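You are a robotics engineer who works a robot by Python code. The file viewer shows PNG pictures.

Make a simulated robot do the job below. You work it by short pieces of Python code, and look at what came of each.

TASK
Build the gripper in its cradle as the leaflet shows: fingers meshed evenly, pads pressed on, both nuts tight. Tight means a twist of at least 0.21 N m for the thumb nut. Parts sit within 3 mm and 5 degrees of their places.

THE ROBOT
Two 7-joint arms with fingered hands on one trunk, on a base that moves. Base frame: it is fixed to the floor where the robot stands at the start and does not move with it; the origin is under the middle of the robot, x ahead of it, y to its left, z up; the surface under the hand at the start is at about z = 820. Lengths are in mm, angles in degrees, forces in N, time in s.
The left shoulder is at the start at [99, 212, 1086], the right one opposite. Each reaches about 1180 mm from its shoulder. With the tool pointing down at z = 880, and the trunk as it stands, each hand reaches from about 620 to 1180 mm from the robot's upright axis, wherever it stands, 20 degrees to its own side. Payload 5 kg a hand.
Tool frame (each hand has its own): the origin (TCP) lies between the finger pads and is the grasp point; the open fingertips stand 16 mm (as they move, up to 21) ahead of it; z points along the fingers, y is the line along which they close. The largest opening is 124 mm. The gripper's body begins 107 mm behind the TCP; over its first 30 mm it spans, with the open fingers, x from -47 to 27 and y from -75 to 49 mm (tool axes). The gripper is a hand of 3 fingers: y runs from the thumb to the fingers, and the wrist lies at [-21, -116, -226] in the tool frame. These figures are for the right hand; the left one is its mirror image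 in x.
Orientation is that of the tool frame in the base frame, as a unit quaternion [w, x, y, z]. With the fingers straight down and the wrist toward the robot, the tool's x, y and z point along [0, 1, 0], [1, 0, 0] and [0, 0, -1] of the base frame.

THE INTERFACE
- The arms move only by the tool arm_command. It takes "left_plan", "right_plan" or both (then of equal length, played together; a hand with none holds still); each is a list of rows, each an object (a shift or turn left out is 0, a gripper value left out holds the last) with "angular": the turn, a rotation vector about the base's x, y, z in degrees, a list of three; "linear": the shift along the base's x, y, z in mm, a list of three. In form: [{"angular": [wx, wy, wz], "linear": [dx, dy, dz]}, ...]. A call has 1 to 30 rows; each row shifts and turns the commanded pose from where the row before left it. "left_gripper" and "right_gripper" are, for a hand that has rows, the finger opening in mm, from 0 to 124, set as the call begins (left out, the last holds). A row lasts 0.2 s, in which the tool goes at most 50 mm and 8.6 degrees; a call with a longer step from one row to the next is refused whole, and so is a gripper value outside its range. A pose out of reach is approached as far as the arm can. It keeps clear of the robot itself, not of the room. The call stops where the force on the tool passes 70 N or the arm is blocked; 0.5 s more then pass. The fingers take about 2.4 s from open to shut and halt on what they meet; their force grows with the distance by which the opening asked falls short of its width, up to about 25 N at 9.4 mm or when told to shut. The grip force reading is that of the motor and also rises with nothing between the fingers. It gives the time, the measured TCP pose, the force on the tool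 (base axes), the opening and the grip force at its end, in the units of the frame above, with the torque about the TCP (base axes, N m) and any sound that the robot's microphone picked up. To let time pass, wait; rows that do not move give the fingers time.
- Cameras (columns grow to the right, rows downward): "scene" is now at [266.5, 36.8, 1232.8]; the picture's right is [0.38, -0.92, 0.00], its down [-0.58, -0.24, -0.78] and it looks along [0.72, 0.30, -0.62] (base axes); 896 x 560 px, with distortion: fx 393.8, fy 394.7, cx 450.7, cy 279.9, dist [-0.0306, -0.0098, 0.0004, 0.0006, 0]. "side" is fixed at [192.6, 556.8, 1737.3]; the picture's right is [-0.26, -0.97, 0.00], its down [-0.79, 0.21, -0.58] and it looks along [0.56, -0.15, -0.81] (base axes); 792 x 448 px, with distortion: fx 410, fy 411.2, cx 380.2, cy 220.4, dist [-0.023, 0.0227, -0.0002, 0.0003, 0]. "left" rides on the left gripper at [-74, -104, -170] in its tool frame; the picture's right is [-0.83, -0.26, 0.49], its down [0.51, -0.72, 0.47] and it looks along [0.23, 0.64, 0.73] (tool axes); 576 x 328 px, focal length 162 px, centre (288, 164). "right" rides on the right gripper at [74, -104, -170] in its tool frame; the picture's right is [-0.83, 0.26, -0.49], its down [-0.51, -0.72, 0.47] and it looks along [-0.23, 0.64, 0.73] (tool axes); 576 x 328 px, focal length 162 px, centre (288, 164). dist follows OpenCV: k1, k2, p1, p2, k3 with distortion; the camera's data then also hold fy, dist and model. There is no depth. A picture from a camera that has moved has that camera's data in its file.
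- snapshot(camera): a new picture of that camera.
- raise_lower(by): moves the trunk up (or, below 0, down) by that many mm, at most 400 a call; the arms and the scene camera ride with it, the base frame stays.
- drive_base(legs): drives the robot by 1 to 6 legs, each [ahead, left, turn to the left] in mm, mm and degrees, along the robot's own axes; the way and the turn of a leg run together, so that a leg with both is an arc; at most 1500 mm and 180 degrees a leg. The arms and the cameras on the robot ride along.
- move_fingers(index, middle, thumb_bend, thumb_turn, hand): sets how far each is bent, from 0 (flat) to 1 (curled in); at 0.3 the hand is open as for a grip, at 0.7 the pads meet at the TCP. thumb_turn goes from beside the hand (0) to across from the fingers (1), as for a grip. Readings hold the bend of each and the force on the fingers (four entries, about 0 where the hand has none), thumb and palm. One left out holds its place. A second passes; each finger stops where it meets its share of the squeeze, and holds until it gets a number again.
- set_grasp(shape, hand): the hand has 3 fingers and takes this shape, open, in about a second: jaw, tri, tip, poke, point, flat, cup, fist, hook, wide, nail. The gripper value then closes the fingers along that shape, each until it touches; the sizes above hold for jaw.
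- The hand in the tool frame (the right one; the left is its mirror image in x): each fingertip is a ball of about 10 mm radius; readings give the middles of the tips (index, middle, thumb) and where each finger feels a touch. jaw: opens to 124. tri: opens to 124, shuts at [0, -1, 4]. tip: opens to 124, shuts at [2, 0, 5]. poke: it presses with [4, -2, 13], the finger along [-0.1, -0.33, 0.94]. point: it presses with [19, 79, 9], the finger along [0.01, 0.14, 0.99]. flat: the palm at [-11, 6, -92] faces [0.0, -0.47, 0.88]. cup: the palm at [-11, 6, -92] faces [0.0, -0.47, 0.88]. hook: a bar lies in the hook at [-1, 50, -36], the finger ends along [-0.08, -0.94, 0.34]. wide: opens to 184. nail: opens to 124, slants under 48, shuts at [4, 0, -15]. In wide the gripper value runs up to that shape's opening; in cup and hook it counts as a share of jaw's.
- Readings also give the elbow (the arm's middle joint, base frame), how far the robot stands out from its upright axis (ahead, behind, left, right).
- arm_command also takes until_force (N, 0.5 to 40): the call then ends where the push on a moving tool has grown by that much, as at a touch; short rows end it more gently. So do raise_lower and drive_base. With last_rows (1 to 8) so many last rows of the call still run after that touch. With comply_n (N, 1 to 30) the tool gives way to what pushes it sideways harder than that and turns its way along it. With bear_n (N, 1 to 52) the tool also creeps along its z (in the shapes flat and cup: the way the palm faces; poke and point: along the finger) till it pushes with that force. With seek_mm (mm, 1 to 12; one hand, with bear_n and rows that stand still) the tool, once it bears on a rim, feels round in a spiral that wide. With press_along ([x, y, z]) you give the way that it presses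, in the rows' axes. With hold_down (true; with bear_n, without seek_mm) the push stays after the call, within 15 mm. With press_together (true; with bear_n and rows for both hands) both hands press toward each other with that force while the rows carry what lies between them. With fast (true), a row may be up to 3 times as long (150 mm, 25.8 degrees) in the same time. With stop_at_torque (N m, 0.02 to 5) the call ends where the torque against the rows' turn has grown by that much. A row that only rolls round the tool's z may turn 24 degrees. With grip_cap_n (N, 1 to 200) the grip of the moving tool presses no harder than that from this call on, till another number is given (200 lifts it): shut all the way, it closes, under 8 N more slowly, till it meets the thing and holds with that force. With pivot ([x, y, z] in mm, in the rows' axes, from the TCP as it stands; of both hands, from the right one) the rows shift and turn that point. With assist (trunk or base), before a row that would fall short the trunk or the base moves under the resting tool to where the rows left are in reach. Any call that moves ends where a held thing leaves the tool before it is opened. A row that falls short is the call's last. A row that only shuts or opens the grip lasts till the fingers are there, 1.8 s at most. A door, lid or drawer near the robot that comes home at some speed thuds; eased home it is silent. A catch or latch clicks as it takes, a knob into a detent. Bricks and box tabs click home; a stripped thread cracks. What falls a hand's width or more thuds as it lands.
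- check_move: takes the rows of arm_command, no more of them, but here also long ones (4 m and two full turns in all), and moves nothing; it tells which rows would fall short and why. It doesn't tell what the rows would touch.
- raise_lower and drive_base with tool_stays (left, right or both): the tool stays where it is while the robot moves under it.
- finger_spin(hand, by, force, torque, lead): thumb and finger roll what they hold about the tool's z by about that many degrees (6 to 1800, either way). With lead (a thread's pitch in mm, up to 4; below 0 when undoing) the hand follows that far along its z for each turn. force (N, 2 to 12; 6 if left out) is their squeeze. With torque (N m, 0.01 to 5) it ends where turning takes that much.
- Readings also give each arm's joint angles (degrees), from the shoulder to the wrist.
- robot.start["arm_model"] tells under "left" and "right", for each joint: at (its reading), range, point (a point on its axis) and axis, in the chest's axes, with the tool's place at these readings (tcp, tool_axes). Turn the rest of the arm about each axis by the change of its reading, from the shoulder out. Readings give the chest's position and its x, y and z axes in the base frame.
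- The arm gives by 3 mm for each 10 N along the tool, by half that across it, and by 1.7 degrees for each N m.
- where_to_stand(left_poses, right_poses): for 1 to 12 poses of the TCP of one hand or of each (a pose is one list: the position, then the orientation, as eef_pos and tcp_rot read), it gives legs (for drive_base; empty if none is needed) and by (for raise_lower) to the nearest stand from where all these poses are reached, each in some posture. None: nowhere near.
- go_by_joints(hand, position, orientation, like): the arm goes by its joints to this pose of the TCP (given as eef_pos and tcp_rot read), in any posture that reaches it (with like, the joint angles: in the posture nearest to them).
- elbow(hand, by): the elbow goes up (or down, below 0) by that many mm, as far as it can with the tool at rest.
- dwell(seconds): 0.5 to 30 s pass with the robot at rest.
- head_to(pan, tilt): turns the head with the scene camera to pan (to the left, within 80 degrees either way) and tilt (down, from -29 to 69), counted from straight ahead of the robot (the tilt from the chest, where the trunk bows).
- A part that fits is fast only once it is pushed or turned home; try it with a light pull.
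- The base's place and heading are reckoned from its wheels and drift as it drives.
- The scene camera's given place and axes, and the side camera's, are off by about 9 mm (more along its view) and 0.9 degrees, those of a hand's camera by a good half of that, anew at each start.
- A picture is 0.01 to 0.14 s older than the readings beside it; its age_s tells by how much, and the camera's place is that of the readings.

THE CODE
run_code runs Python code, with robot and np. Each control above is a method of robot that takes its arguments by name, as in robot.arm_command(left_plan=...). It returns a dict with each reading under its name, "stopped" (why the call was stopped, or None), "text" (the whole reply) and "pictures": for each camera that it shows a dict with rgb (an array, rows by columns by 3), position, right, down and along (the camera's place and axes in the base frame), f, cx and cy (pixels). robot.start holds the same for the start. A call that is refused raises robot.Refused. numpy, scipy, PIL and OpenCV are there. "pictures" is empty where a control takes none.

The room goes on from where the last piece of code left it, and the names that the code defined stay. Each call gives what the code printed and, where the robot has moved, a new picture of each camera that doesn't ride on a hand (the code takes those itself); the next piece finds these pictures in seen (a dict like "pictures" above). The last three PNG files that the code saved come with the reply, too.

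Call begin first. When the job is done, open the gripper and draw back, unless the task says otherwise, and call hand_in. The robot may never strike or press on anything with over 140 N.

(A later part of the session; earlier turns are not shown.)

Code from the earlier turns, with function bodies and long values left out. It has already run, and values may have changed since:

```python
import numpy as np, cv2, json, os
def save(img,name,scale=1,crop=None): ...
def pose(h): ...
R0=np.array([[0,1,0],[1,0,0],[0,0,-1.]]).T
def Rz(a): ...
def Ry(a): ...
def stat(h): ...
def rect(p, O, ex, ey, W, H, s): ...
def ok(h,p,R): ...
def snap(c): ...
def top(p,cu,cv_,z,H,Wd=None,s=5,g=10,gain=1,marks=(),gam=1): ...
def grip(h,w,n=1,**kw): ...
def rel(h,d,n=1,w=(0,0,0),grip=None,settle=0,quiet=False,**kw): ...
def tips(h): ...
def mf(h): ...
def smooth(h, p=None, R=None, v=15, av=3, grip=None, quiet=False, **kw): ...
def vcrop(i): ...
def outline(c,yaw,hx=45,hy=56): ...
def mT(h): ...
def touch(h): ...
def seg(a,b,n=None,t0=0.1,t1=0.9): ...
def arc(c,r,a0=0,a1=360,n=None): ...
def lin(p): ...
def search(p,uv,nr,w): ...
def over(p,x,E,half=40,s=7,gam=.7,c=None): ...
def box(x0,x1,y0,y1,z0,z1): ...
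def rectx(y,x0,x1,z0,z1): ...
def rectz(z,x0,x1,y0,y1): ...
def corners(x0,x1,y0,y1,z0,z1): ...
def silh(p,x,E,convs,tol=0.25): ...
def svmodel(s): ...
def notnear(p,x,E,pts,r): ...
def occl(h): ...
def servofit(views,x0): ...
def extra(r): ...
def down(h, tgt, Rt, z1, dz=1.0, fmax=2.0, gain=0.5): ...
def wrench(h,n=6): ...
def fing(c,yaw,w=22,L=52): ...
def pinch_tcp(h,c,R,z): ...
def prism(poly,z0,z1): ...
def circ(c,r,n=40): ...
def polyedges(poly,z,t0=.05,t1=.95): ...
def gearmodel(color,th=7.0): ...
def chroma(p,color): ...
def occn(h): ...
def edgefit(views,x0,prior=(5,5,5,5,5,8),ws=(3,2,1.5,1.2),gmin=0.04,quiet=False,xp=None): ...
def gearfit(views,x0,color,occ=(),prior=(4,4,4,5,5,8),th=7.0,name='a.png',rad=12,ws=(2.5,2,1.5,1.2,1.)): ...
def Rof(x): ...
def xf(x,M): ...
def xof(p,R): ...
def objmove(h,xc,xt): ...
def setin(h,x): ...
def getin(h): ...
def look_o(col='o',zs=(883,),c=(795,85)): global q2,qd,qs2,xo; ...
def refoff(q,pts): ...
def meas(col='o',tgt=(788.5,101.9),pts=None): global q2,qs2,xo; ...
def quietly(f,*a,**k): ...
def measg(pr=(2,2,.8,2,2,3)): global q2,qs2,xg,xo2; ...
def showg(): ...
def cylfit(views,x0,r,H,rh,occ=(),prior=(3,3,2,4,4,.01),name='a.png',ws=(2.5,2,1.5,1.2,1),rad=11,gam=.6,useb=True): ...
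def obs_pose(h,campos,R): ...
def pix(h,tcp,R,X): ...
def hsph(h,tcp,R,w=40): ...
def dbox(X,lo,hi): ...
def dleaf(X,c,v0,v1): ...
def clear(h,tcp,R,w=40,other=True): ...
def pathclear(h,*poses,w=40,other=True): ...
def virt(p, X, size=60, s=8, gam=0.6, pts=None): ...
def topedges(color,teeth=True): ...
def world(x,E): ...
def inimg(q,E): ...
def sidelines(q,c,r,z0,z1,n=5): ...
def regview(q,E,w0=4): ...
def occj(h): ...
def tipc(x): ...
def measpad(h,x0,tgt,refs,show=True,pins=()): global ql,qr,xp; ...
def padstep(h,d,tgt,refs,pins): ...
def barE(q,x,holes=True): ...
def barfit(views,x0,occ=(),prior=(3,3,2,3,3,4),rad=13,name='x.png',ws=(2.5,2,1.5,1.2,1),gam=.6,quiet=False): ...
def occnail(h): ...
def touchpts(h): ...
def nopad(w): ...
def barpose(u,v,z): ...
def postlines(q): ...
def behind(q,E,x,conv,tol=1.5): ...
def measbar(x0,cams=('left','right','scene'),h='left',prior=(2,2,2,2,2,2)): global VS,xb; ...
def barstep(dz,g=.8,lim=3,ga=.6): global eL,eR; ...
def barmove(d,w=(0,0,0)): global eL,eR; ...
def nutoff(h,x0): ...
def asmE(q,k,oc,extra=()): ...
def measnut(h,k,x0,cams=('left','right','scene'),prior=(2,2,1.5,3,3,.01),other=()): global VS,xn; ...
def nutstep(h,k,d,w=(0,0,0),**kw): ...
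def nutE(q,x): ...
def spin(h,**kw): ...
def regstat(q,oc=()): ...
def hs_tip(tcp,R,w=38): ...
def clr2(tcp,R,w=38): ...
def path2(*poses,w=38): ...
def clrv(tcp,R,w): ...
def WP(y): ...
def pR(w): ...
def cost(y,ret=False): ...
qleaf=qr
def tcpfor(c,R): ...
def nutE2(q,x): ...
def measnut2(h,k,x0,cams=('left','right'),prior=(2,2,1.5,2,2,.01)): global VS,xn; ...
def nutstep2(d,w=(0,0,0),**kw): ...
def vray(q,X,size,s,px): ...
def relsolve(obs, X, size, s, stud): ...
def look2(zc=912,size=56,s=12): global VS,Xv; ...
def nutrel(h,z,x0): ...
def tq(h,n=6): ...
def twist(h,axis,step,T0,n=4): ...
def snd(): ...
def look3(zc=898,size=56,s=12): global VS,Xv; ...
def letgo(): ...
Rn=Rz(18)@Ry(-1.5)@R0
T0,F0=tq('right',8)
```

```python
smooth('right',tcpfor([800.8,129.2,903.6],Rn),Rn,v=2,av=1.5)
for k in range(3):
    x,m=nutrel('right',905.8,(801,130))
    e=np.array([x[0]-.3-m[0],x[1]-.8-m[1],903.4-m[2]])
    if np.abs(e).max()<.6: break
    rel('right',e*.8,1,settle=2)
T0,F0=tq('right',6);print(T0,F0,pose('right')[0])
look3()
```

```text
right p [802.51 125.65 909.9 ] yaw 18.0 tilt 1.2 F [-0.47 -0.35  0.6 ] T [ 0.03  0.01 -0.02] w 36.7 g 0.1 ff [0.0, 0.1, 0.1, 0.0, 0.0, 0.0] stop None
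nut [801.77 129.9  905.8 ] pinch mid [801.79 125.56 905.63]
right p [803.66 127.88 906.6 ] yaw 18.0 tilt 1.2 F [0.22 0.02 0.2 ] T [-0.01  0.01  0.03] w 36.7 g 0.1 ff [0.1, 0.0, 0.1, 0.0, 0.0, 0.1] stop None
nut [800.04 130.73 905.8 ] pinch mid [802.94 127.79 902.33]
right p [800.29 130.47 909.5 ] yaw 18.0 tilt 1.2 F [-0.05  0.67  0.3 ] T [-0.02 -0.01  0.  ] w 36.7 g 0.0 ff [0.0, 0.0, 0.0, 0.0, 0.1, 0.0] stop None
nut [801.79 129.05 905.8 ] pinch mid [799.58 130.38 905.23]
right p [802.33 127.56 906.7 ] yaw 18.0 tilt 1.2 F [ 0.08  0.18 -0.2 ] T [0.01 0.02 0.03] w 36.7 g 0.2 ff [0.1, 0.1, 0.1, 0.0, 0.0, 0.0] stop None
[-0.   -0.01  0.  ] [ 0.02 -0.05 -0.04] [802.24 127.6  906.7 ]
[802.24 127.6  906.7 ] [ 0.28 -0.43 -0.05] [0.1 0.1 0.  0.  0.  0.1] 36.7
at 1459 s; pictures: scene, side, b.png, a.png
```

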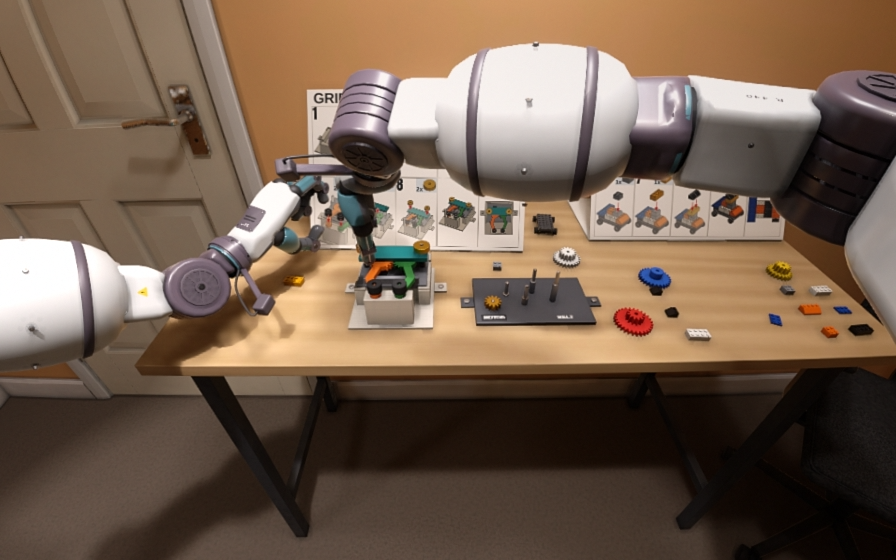

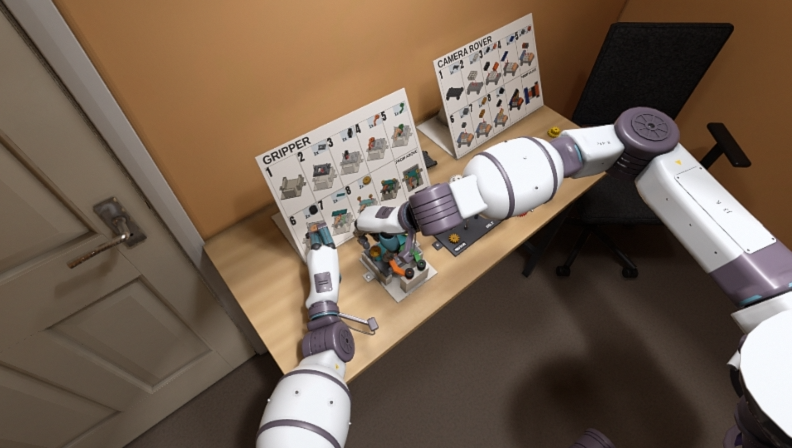

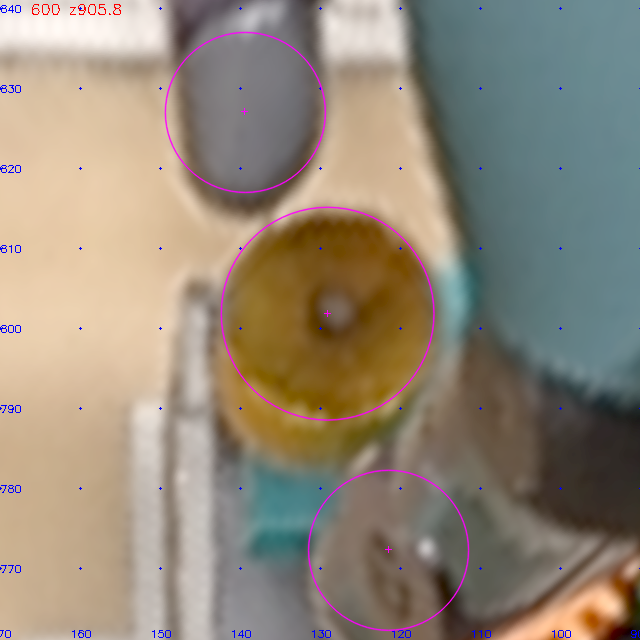

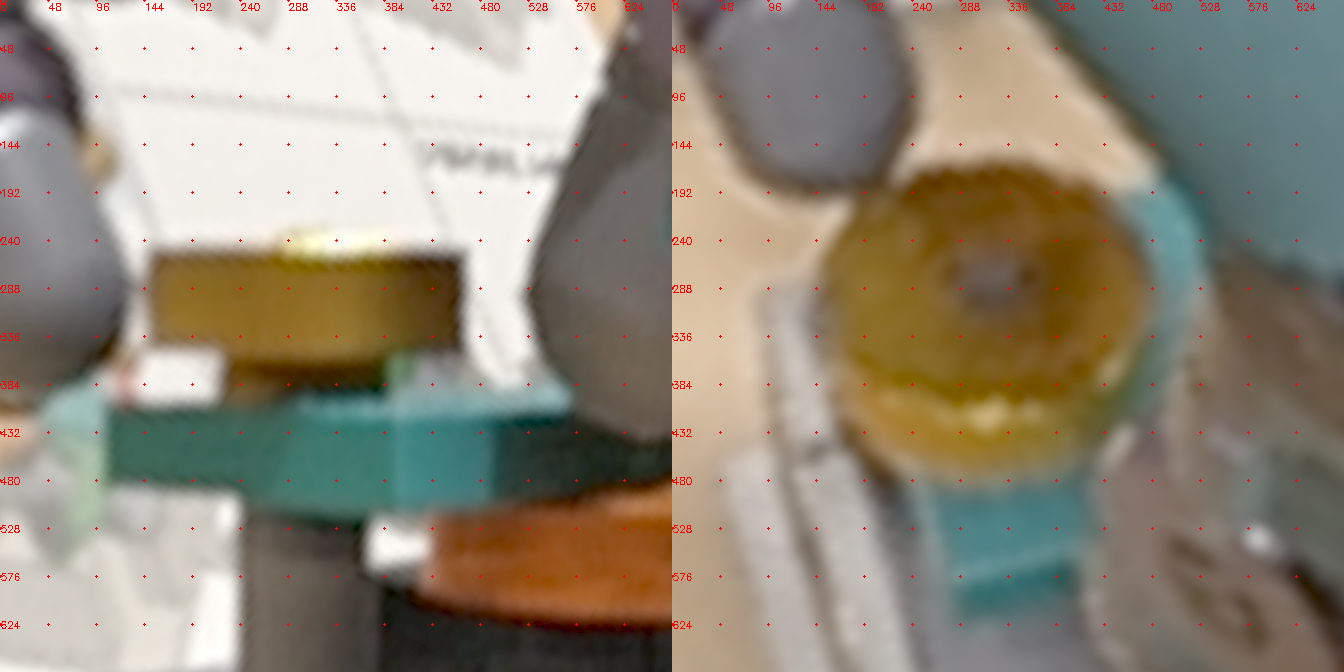

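```python
rel('right',[-.3,1.2,.7],2,settle=3)
t=tips('right');print((t[0]+t[2])/2)
grip('right',0,8,grip_cap_n=9);stat('right');print(tq('right',3),touch('right'));t=tips('right');print((t[0]+t[2])/2)
look3()
```

```text
right p [801.03 128.86 907.4 ] yaw 18.0 tilt 1.2 F [ 0.   0.  -0.5] T [ 0.02 -0.02  0.  ] w 36.7 g 0.1 ff [0.0, 0.0, 0.1, 0.1, 0.1, 0.0] stop None
[800.32 128.77 903.13]
right p [800.73 128.66 907.1 ] yaw 18.0 tilt 1.1 F [-1.33 -0.85 -0.1 ] T [ 0.03 -0.01 -0.03] w 25.4 g 8.6 ff [7.3, 0.0, 0.1, 0.0, 8.9, 0.0] stop None
(array([-0.02,  0.02, -0.05]), array([-1.49, -0.42, -0.18])) right_touch: [[1.9, 13.8, 4.9], -, [0.3, -13.8, 4.0]]
[799.56 129.15 902.83]
[800.73 128.66 907.1 ] [-1.68 -0.52 -0.13] [7.3 0.  0.1 0.1 8.9 0.1] 25.4
at 1464 s; pictures: scene, side, a.png
```

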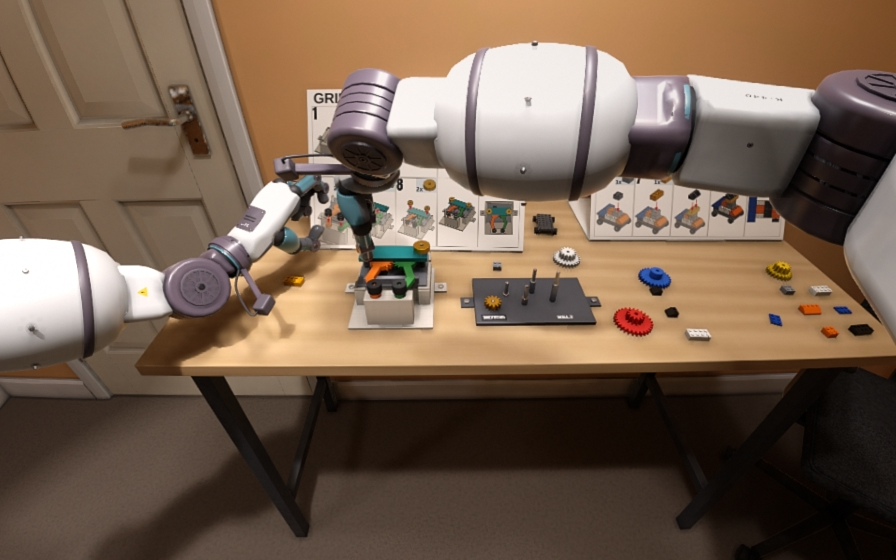

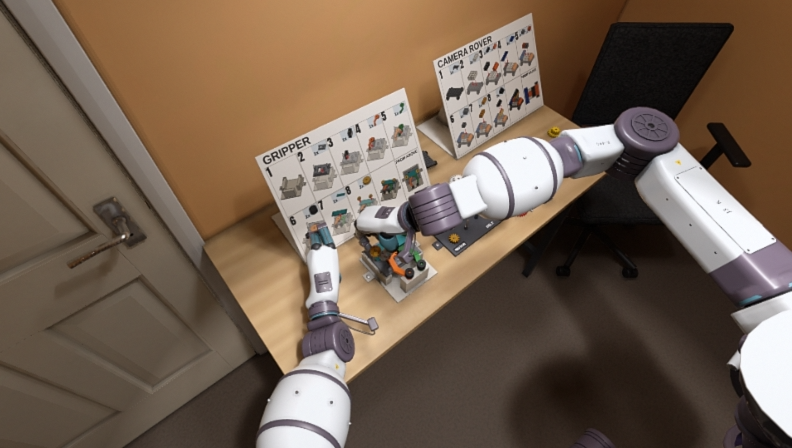

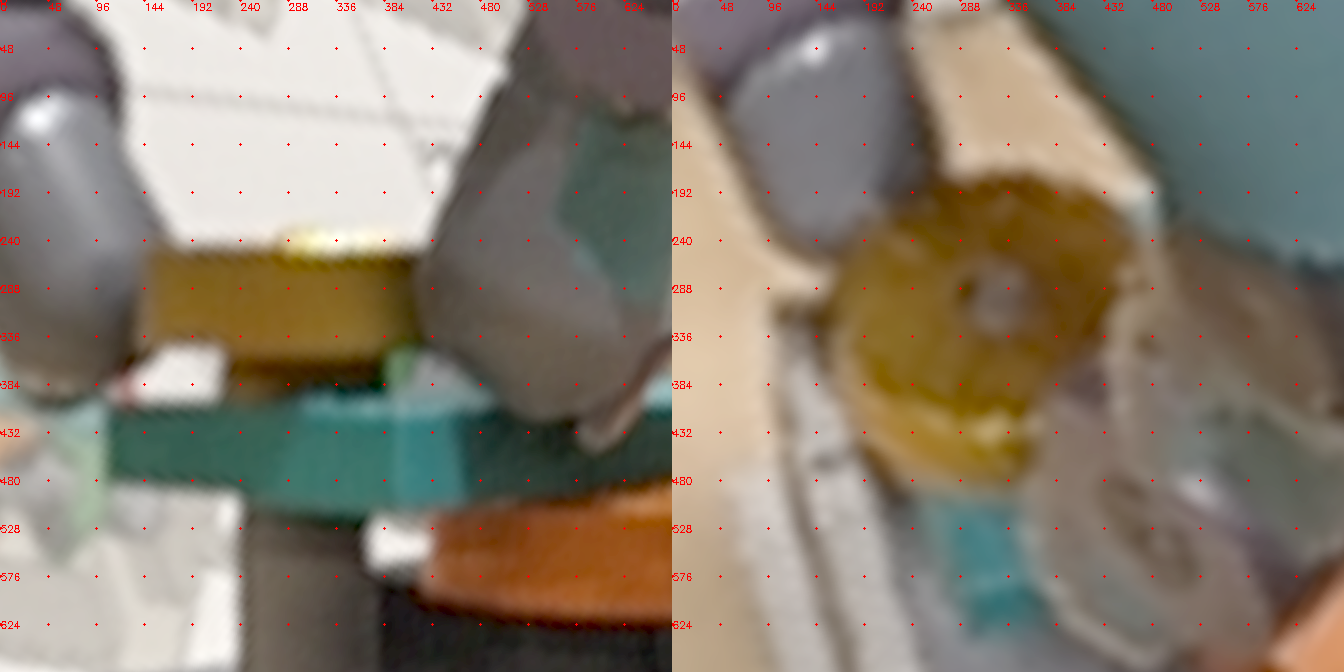

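```python
grip('right',0,4,grip_cap_n=22);stat('right')
AX=np.array([800.2,129.4])
for i in range(11):
    tz=twist('right',AX,3,T0,n=4);print('   ',touch('right'),pose('right')[0],snd())
    F=mf('right');tp=touchpts('right')
    if tz>0.285 or snd() or np.linalg.norm(F)>4.5 or tp[:,2].max()>8: break
look3()
```

```text
right p [800.72 128.89 907.2 ] yaw 18.0 tilt 1.1 F [-1.48  0.08  0.2 ] T [-0.01  0.02 -0.04] w 22.8 g 21.7 ff [18.6, 0.1, 0.0, 0.0, 19.8, 0.1] stop None
yaw 14.9  Tz -0.025  F [-1.17  0.36  0.02] ff [19.9 20.4] w 22.8 touch r,z [13.82 13.63] [901.58 902.43] 
    right_touch: [[1.5, 13.7, 5.5], -, [-2.1, -13.4, 3.9]] [800.32 128.72 906.7 ] []
yaw 11.9  Tz -0.014  F [-2.49 -0.85 -0.  ] ff [18.5 20.4] w 22.5 touch r,z [14.9  13.74] [903.28 902.64] 
    right_touch: [[2.8, 14.3, 4.0], -, [-2.1, -13.9, 3.9]] [800.73 128.66 906.9 ] []
yaw 9.0  Tz 0.028  F [-2.97 -0.6   0.1 ] ff [18. 21.] w 21.9 touch r,z [15.17 12.76] [902.36 901.66] 
    right_touch: [[2.9, 13.9, 4.2], -, [-2.5, -13.3, 4.2]] [801.54 128.   906.2 ] []
yaw 6.2  Tz 0.075  F [-2.67 -0.16  0.01] ff [18.5 21. ] w 23.2 touch r,z [14.76 12.16] [902.01 902.29] 
    right_touch: [[3.5, 13.1, 4.5], -, [-0.5, -13.5, 3.6]] [801.69 128.37 906.2 ] []
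yaw 3.4  Tz 0.090  F [-3.04  0.81  0.03] ff [17.7 20.7] w 22.7 touch r,z [13.82 11.89] [902.24 901.14] 
    right_touch: [[3.3, 12.1, 4.0], -, [-0.7, -13.3, 4.6]] [801.68 128.59 906.  ] []
yaw 0.4  Tz 0.129  F [-3.    0.11  0.12] ff [18.  21.1] w 22.3 touch r,z [14.07 12.25] [904.05 902.54] 
    right_touch: [[1.7, 12.9, 3.4], -, [-1.0, -13.3, 4.2]] [801.17 129.45 907.1 ] []
yaw -2.8  Tz 0.158  F [-3.31 -0.78  0.1 ] ff [18.2 21.7] w 22.3 touch r,z [14.53 11.72] [903.15 902.37] 
    right_touch: [[2.1, 13.2, 4.4], -, [0.1, -12.9, 4.5]] [801.26 129.42 907.2 ] []
yaw -5.5  Tz 0.226  F [-2.25 -1.84 -0.14] ff [19.3 21.5] w 22.3 touch r,z [13.79 12.15] [903.83 902.85] 
    right_touch: [[1.8, 12.5, 3.8], -, [-0.7, -13.3, 4.1]] [801.26 129.42 907.3 ] []
yaw -8.3  Tz 0.270  F [-2.67 -0.82 -0.12] ff [18.9 21.8] w 22.4 touch r,z [13.8  12.18] [903.47 903.12] 
    right_touch: [[0.6, 12.8, 4.2], -, [1.3, -13.1, 4.0]] [801.09 129.27 907.4 ] []
yaw -11.3  Tz 0.288  F [-1.17 -0.03  0.34] ff [20.4 21.6] w 22.4 touch r,z [13.39 12.68] [903.47 903.32] 
    right_touch: [[1.8, 12.5, 4.1], -, [2.5, -13.2, 3.7]] [800.87 129.25 907.3 ] []
[800.87 129.25 907.3 ] [-1.29 -0.04  0.22] [20.4  0.   0.   0.  21.6  0. ] 22.4
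at 1495 s; pictures: scene, side, a.png
```

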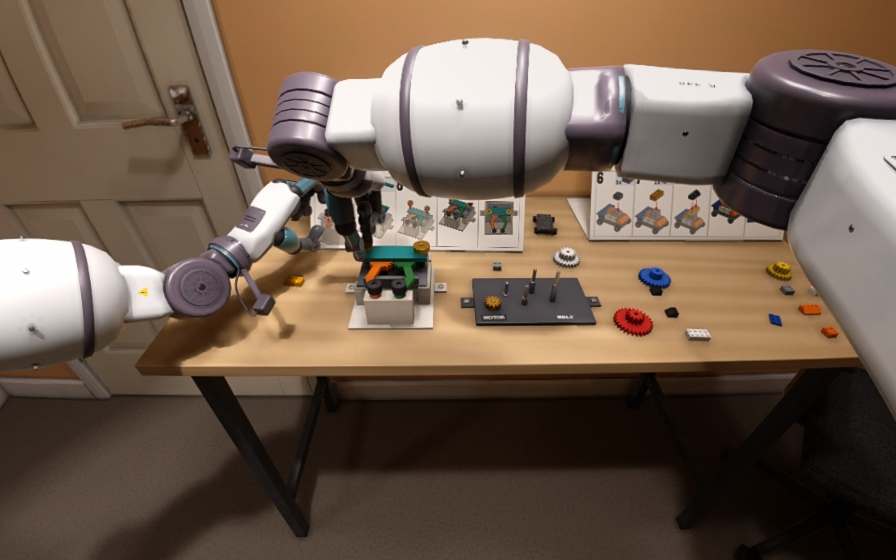

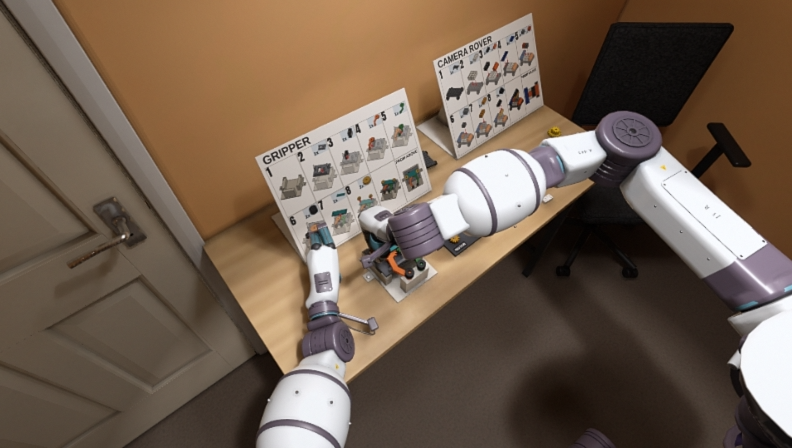

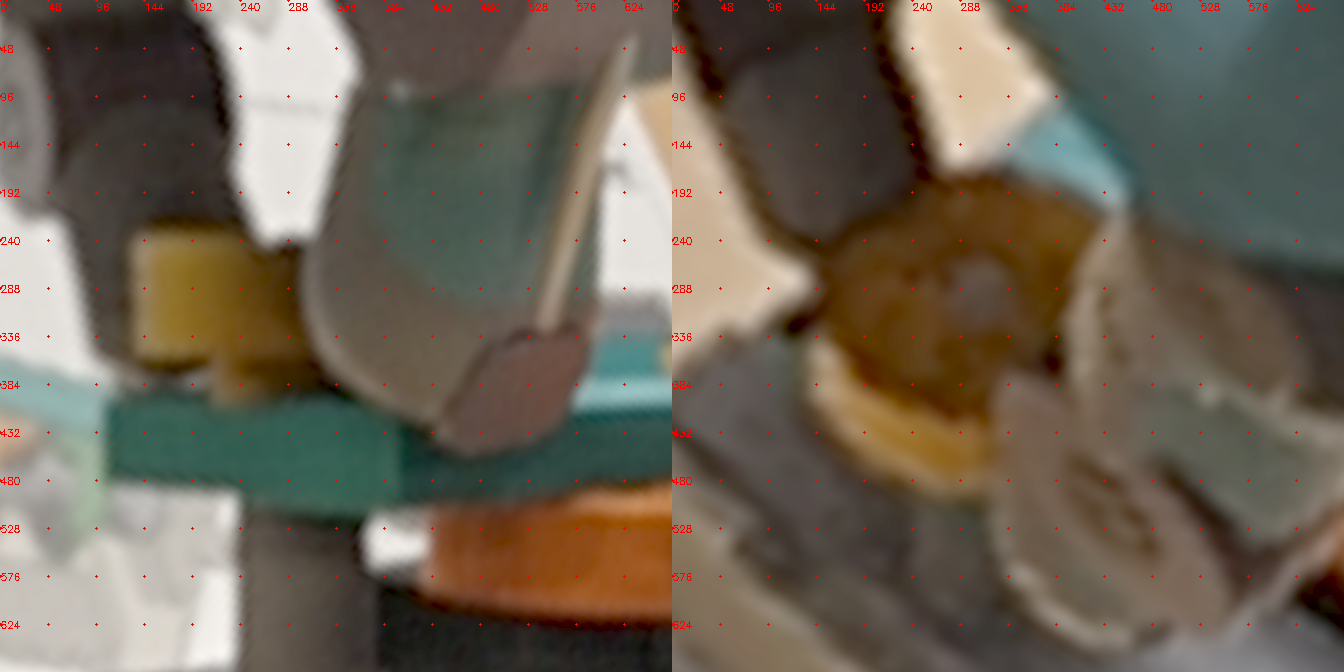

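```python
letgo()
rel('right',[0,0,50],6,settle=2)
look3()
RF=Rz(20)@Ry(-25)@R0;PF=obs_pose('right',(635,82,1068),RF)
pathclear('right',(PF,RF));print(ok('right',PF,RF))
```

```text
right p [800.92 129.12 907.5 ] yaw -8.5 tilt 1.1 F [-0.72 -0.68  0.1 ] T [-0.02 -0.01  0.17] w 22.4 g 22.1 ff [19.4, 0.0, 0.0, 0.0, 20.4, 0.0] stop None
right p [800.38 129.89 908.8 ] yaw -9.0 tilt 1.2 F [-0.05  0.67  0.6 ] T [-0.02  0.01  0.03] w 39.5 g 0.0 ff [0.0, 0.0, 0.0, 0.0, 0.0, 0.0] stop None
right p [802.69 128.17 956.3 ] yaw -9.0 tilt 1.2 F [0.13 0.05 0.7 ] T [0.02 0.   0.  ] w 39.8 g 0.1 ff [0.0, 0.1, 0.0, 0.1, 0.0, 0.0] stop None
[802.69 128.17 956.3 ] [-0.47 -0.07  0.14] [0.  0.1 0.  0.1 0.  0. ] 39.8
{'table': (108, 0), 'cradle': (18, 0), 'leaf1': (110, 9), 'leaf2': (380, 9), 'wall': (280, 8), 'other': (59, 6)}
True
at 1502 s; pictures: scene, side, a.png
```

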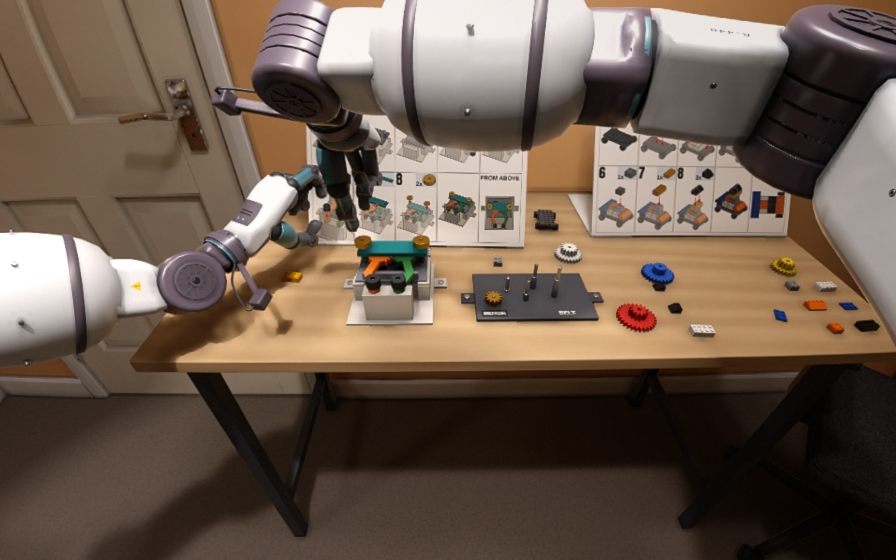

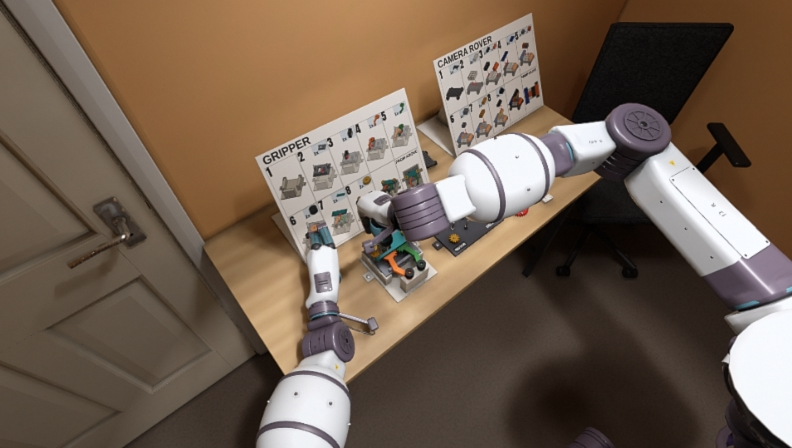

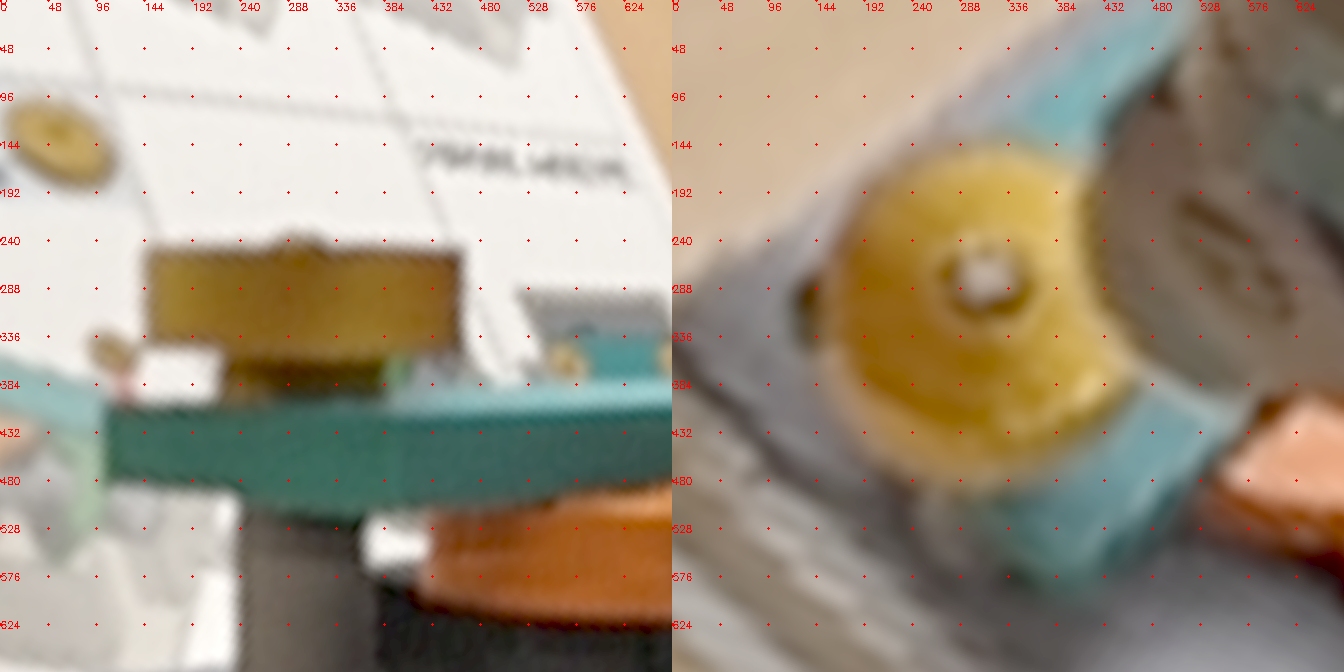

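```python
smooth('right',PF+[0,0,5],RF,v=10,av=3)
q=snap('right');qF=q
a=top(q,760,82,884.5,150,130,s=6,gam=.6);b=top(q,760,82,898,150,130,s=6,gam=.6,marks=[(711.2,101.1,10.65),(711.4,60.6,10.65)])
save(np.hstack([a,b]),'a.png')
```

```text
right p [815.82  70.71 963.4 ] yaw 20.0 tilt 25.0 F [-0.58 -0.08  0.4 ] T [-0.01  0.   -0.01] w 39.9 g 0.0 ff [0.0, 0.0, 0.0, 0.1, 0.0, 0.0] stop None
at 1506 s; pictures: scene, side, a.png
```

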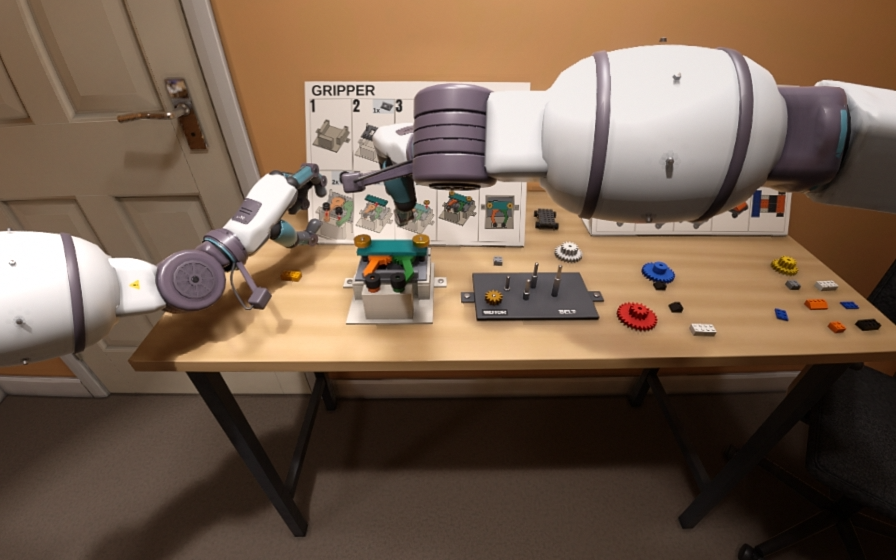

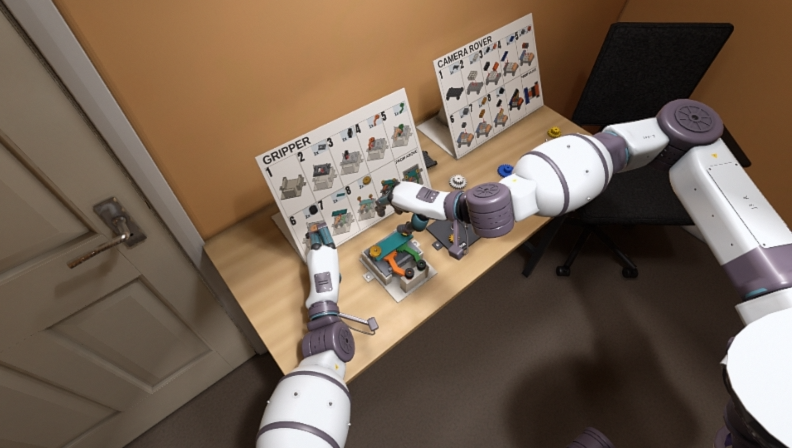

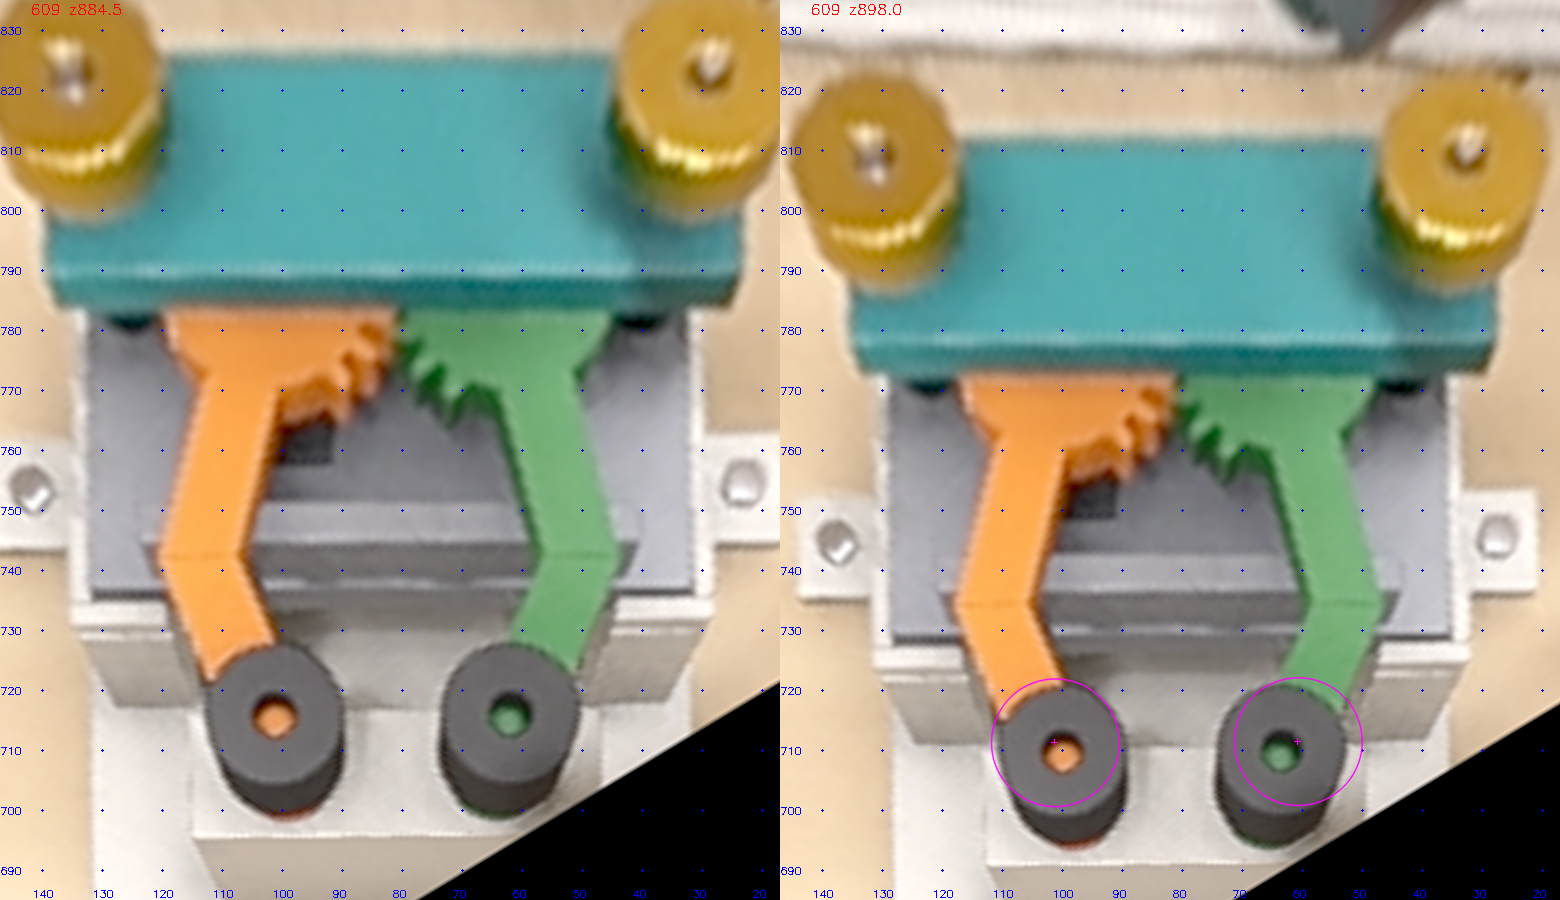

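```python
print(qleaf['cam'],qleaf['position'],qleaf['rgb'].shape)
nrm=np.array([0.5,0,0.866])
def leafpt(v,z): return np.array([904+0.027*v+0.577*(z-820),v,z])
o=leafpt(-65,935)
im=rect(qleaf,o,np.array([-.027,-1,0]),-nrm,100,130,7)
im=np.clip(255*(im/255.)**.8,0,255).astype(np.uint8)
b=top(qF,765,82,890,150,140,s=6,gam=.6)
H=min(im.shape[0],b.shape[0]);save(np.hstack([im[:H],b[:H]]),'a.png')
```

```text
right [ 914.56 -176.86 1022.24] (328, 576, 3)
at 1506 s; pictures: a.png
```

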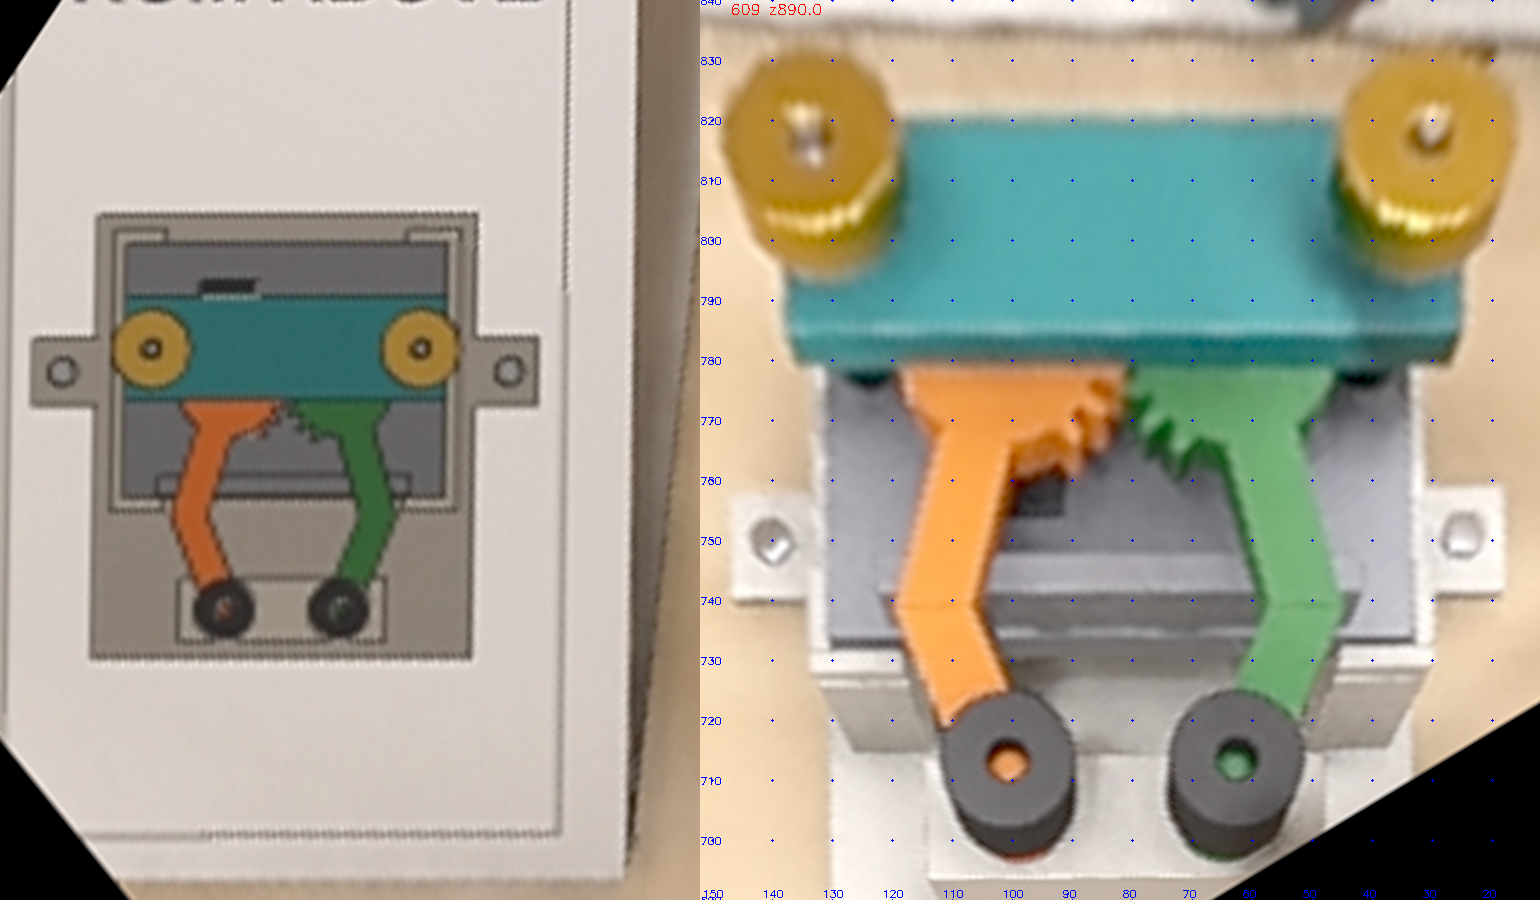

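```python
def padfit(q,x0s=((710,100),(710,63)),occ=(),name='b.png'):
    out=[]
    for x0 in x0s:
        x=np.array([*x0,898,0,0,0],float)
        E=np.vstack([arc((0,0,0),10.65,n=48),arc((0,0,0),3.3,n=14)])
        if len(occ): E=E[notnear(q,x,E,occ,13)]
        x=edgefit([(q,E)],x,prior=(2,2,.05,.05,.05,.01),ws=(2,1.5,1.2,1),gmin=.02,quiet=True);out.append(x[:2])
    out=np.array(out)
    save(top(q,715,82,898,80,90,s=8,gam=.55,marks=[(a,b,10.65) for a,b in out]),name)
    print('pads',out,'spacing %.1f mid %.1f'%(np.linalg.norm(out[0]-out[1]),out[:,1].mean()));return out
PD=padfit(qF)
Rn=Rz(20)@Ry(-1.5)@R0
P=tcpfor([710.5,63.4,935],Rn);print(ok('right',P,Rn),ok('right',P-[0,0,40],Rn));pathclear('right',(P+[0,0,15],Rn),w=36)
smooth('right',P+[0,0,15],Rn,v=10,av=3,grip=34)
smooth('right',tcpfor([710.5,63.4,916],Rn),Rn,v=6)
t=tips('right');print((t[0]+t[2])/2)
PD=padfit(snap('right'),occ=[t[0],t[2]],name='a.png')
```

```text
pads [[709.94 100.03]
 [710.17  63.25]] spacing 36.8 mid 81.6
True True
{'table': (115, 0), 'cradle': (25, 0), 'leaf1': (114, 9), 'leaf2': (383, 9), 'wall': (291, 10), 'other': (99, 6)}
right p [711.27  60.51 955.  ] yaw 20.0 tilt 1.9 F [0.36 0.61 0.3 ] T [0.01 0.01 0.01] w 31.8 g 0.1 ff [0.0, 0.1, 0.0, 0.1, 0.0, 0.1] stop None
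right p [711.22  65.84 921.7 ] yaw 20.0 tilt 1.3 F [ 0.48  0.12 -0.2 ] T [ 0.   -0.02  0.02] w 31.8 g 0.1 ff [0.1, 0.0, 0.0, 0.0, 0.0, 0.1] stop None
[709.87  65.62 917.07]
pads [[708.92 101.07]
 [709.11  64.96]] spacing 36.1 mid 83.0
at 1512 s; pictures: scene, side, b.png, a.png
```

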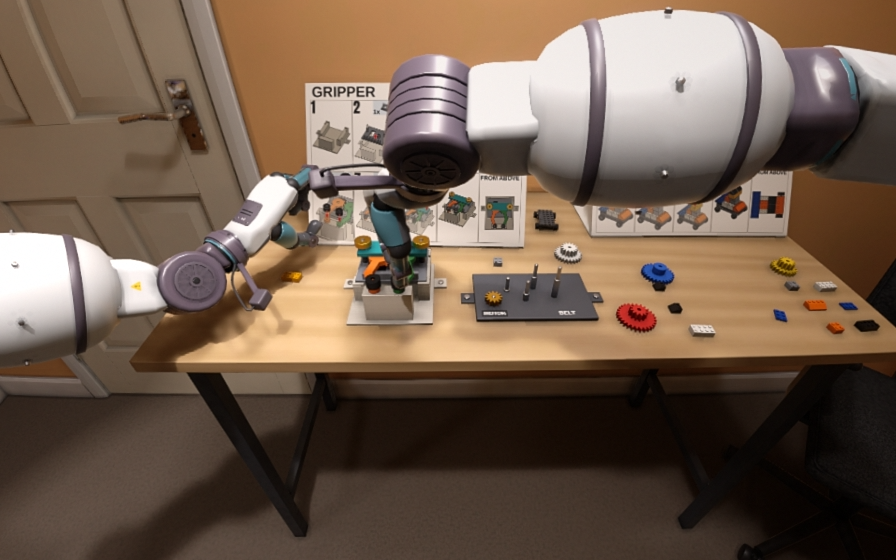

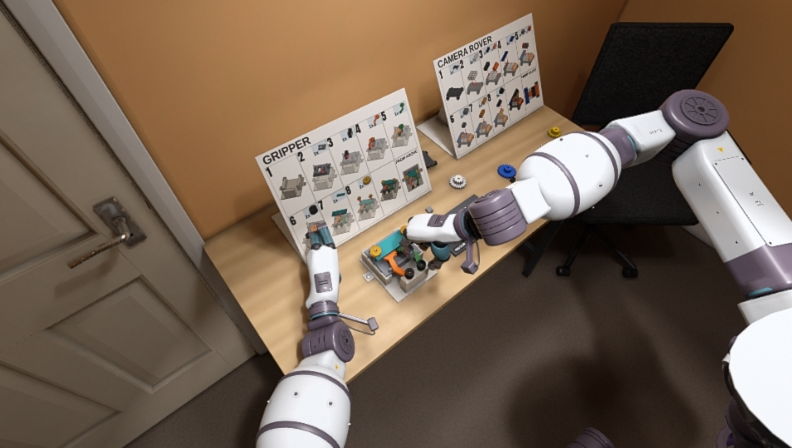

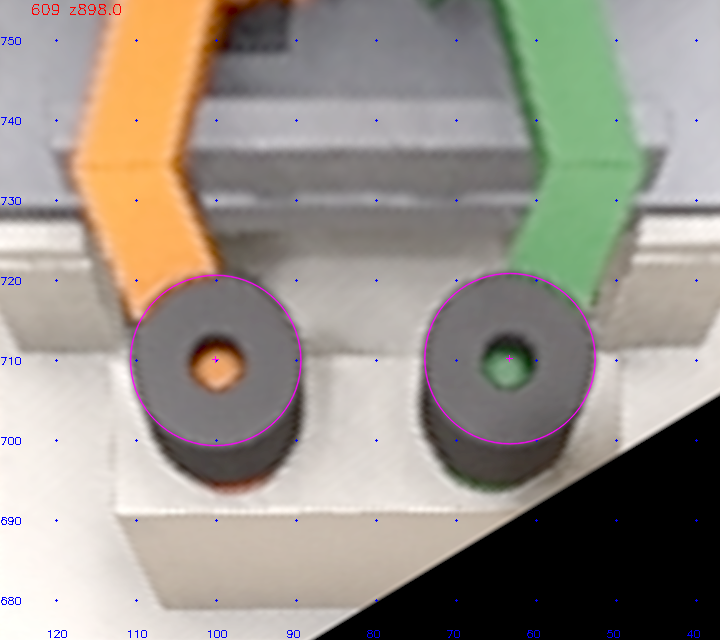

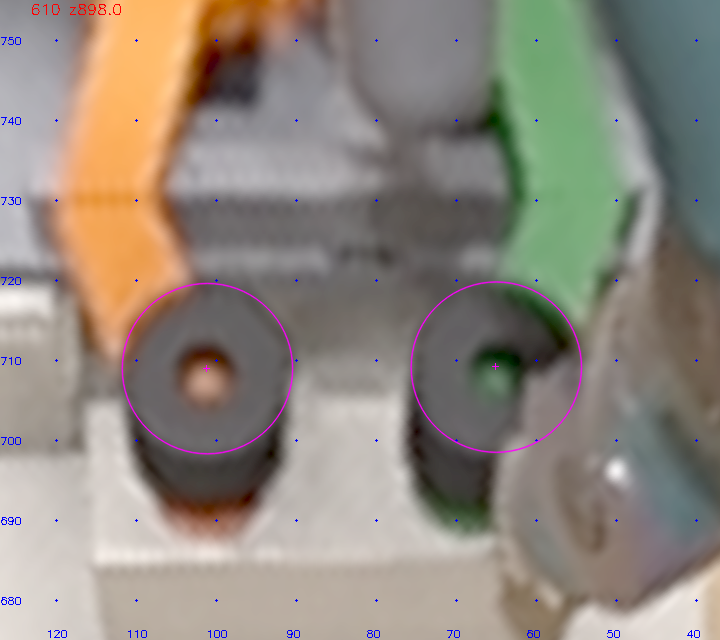

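```python
smooth('right',tcpfor([709.3,64.2,895.5],Rn),Rn,v=4,until_force=3)
t=tips('right');print((t[0]+t[2])/2,t)
PD=padfit(snap('right'),occ=[t[0],t[2]],name='a.png')
save(virt(snap('left'),[710,70,893],80,8,gam=.55),'b.png')
```

```text
right p [709.82  62.74 899.9 ] yaw 20.0 tilt 1.3 F [0.04 0.09 0.  ] T [0.02 0.01 0.07] w 31.8 g 0.0 ff [0.0, 0.0, 0.0, 0.0, 0.0, 0.0] stop None
[708.47  62.52 895.27] [[734.05  72.53 895.11]
 [709.14  48.14 956.66]
 [682.89  52.51 895.43]]
pads [[711.02  99.98]
 [711.12  63.75]] spacing 36.2 mid 81.9
at 1514 s; pictures: scene, side, a.png, b.png
```

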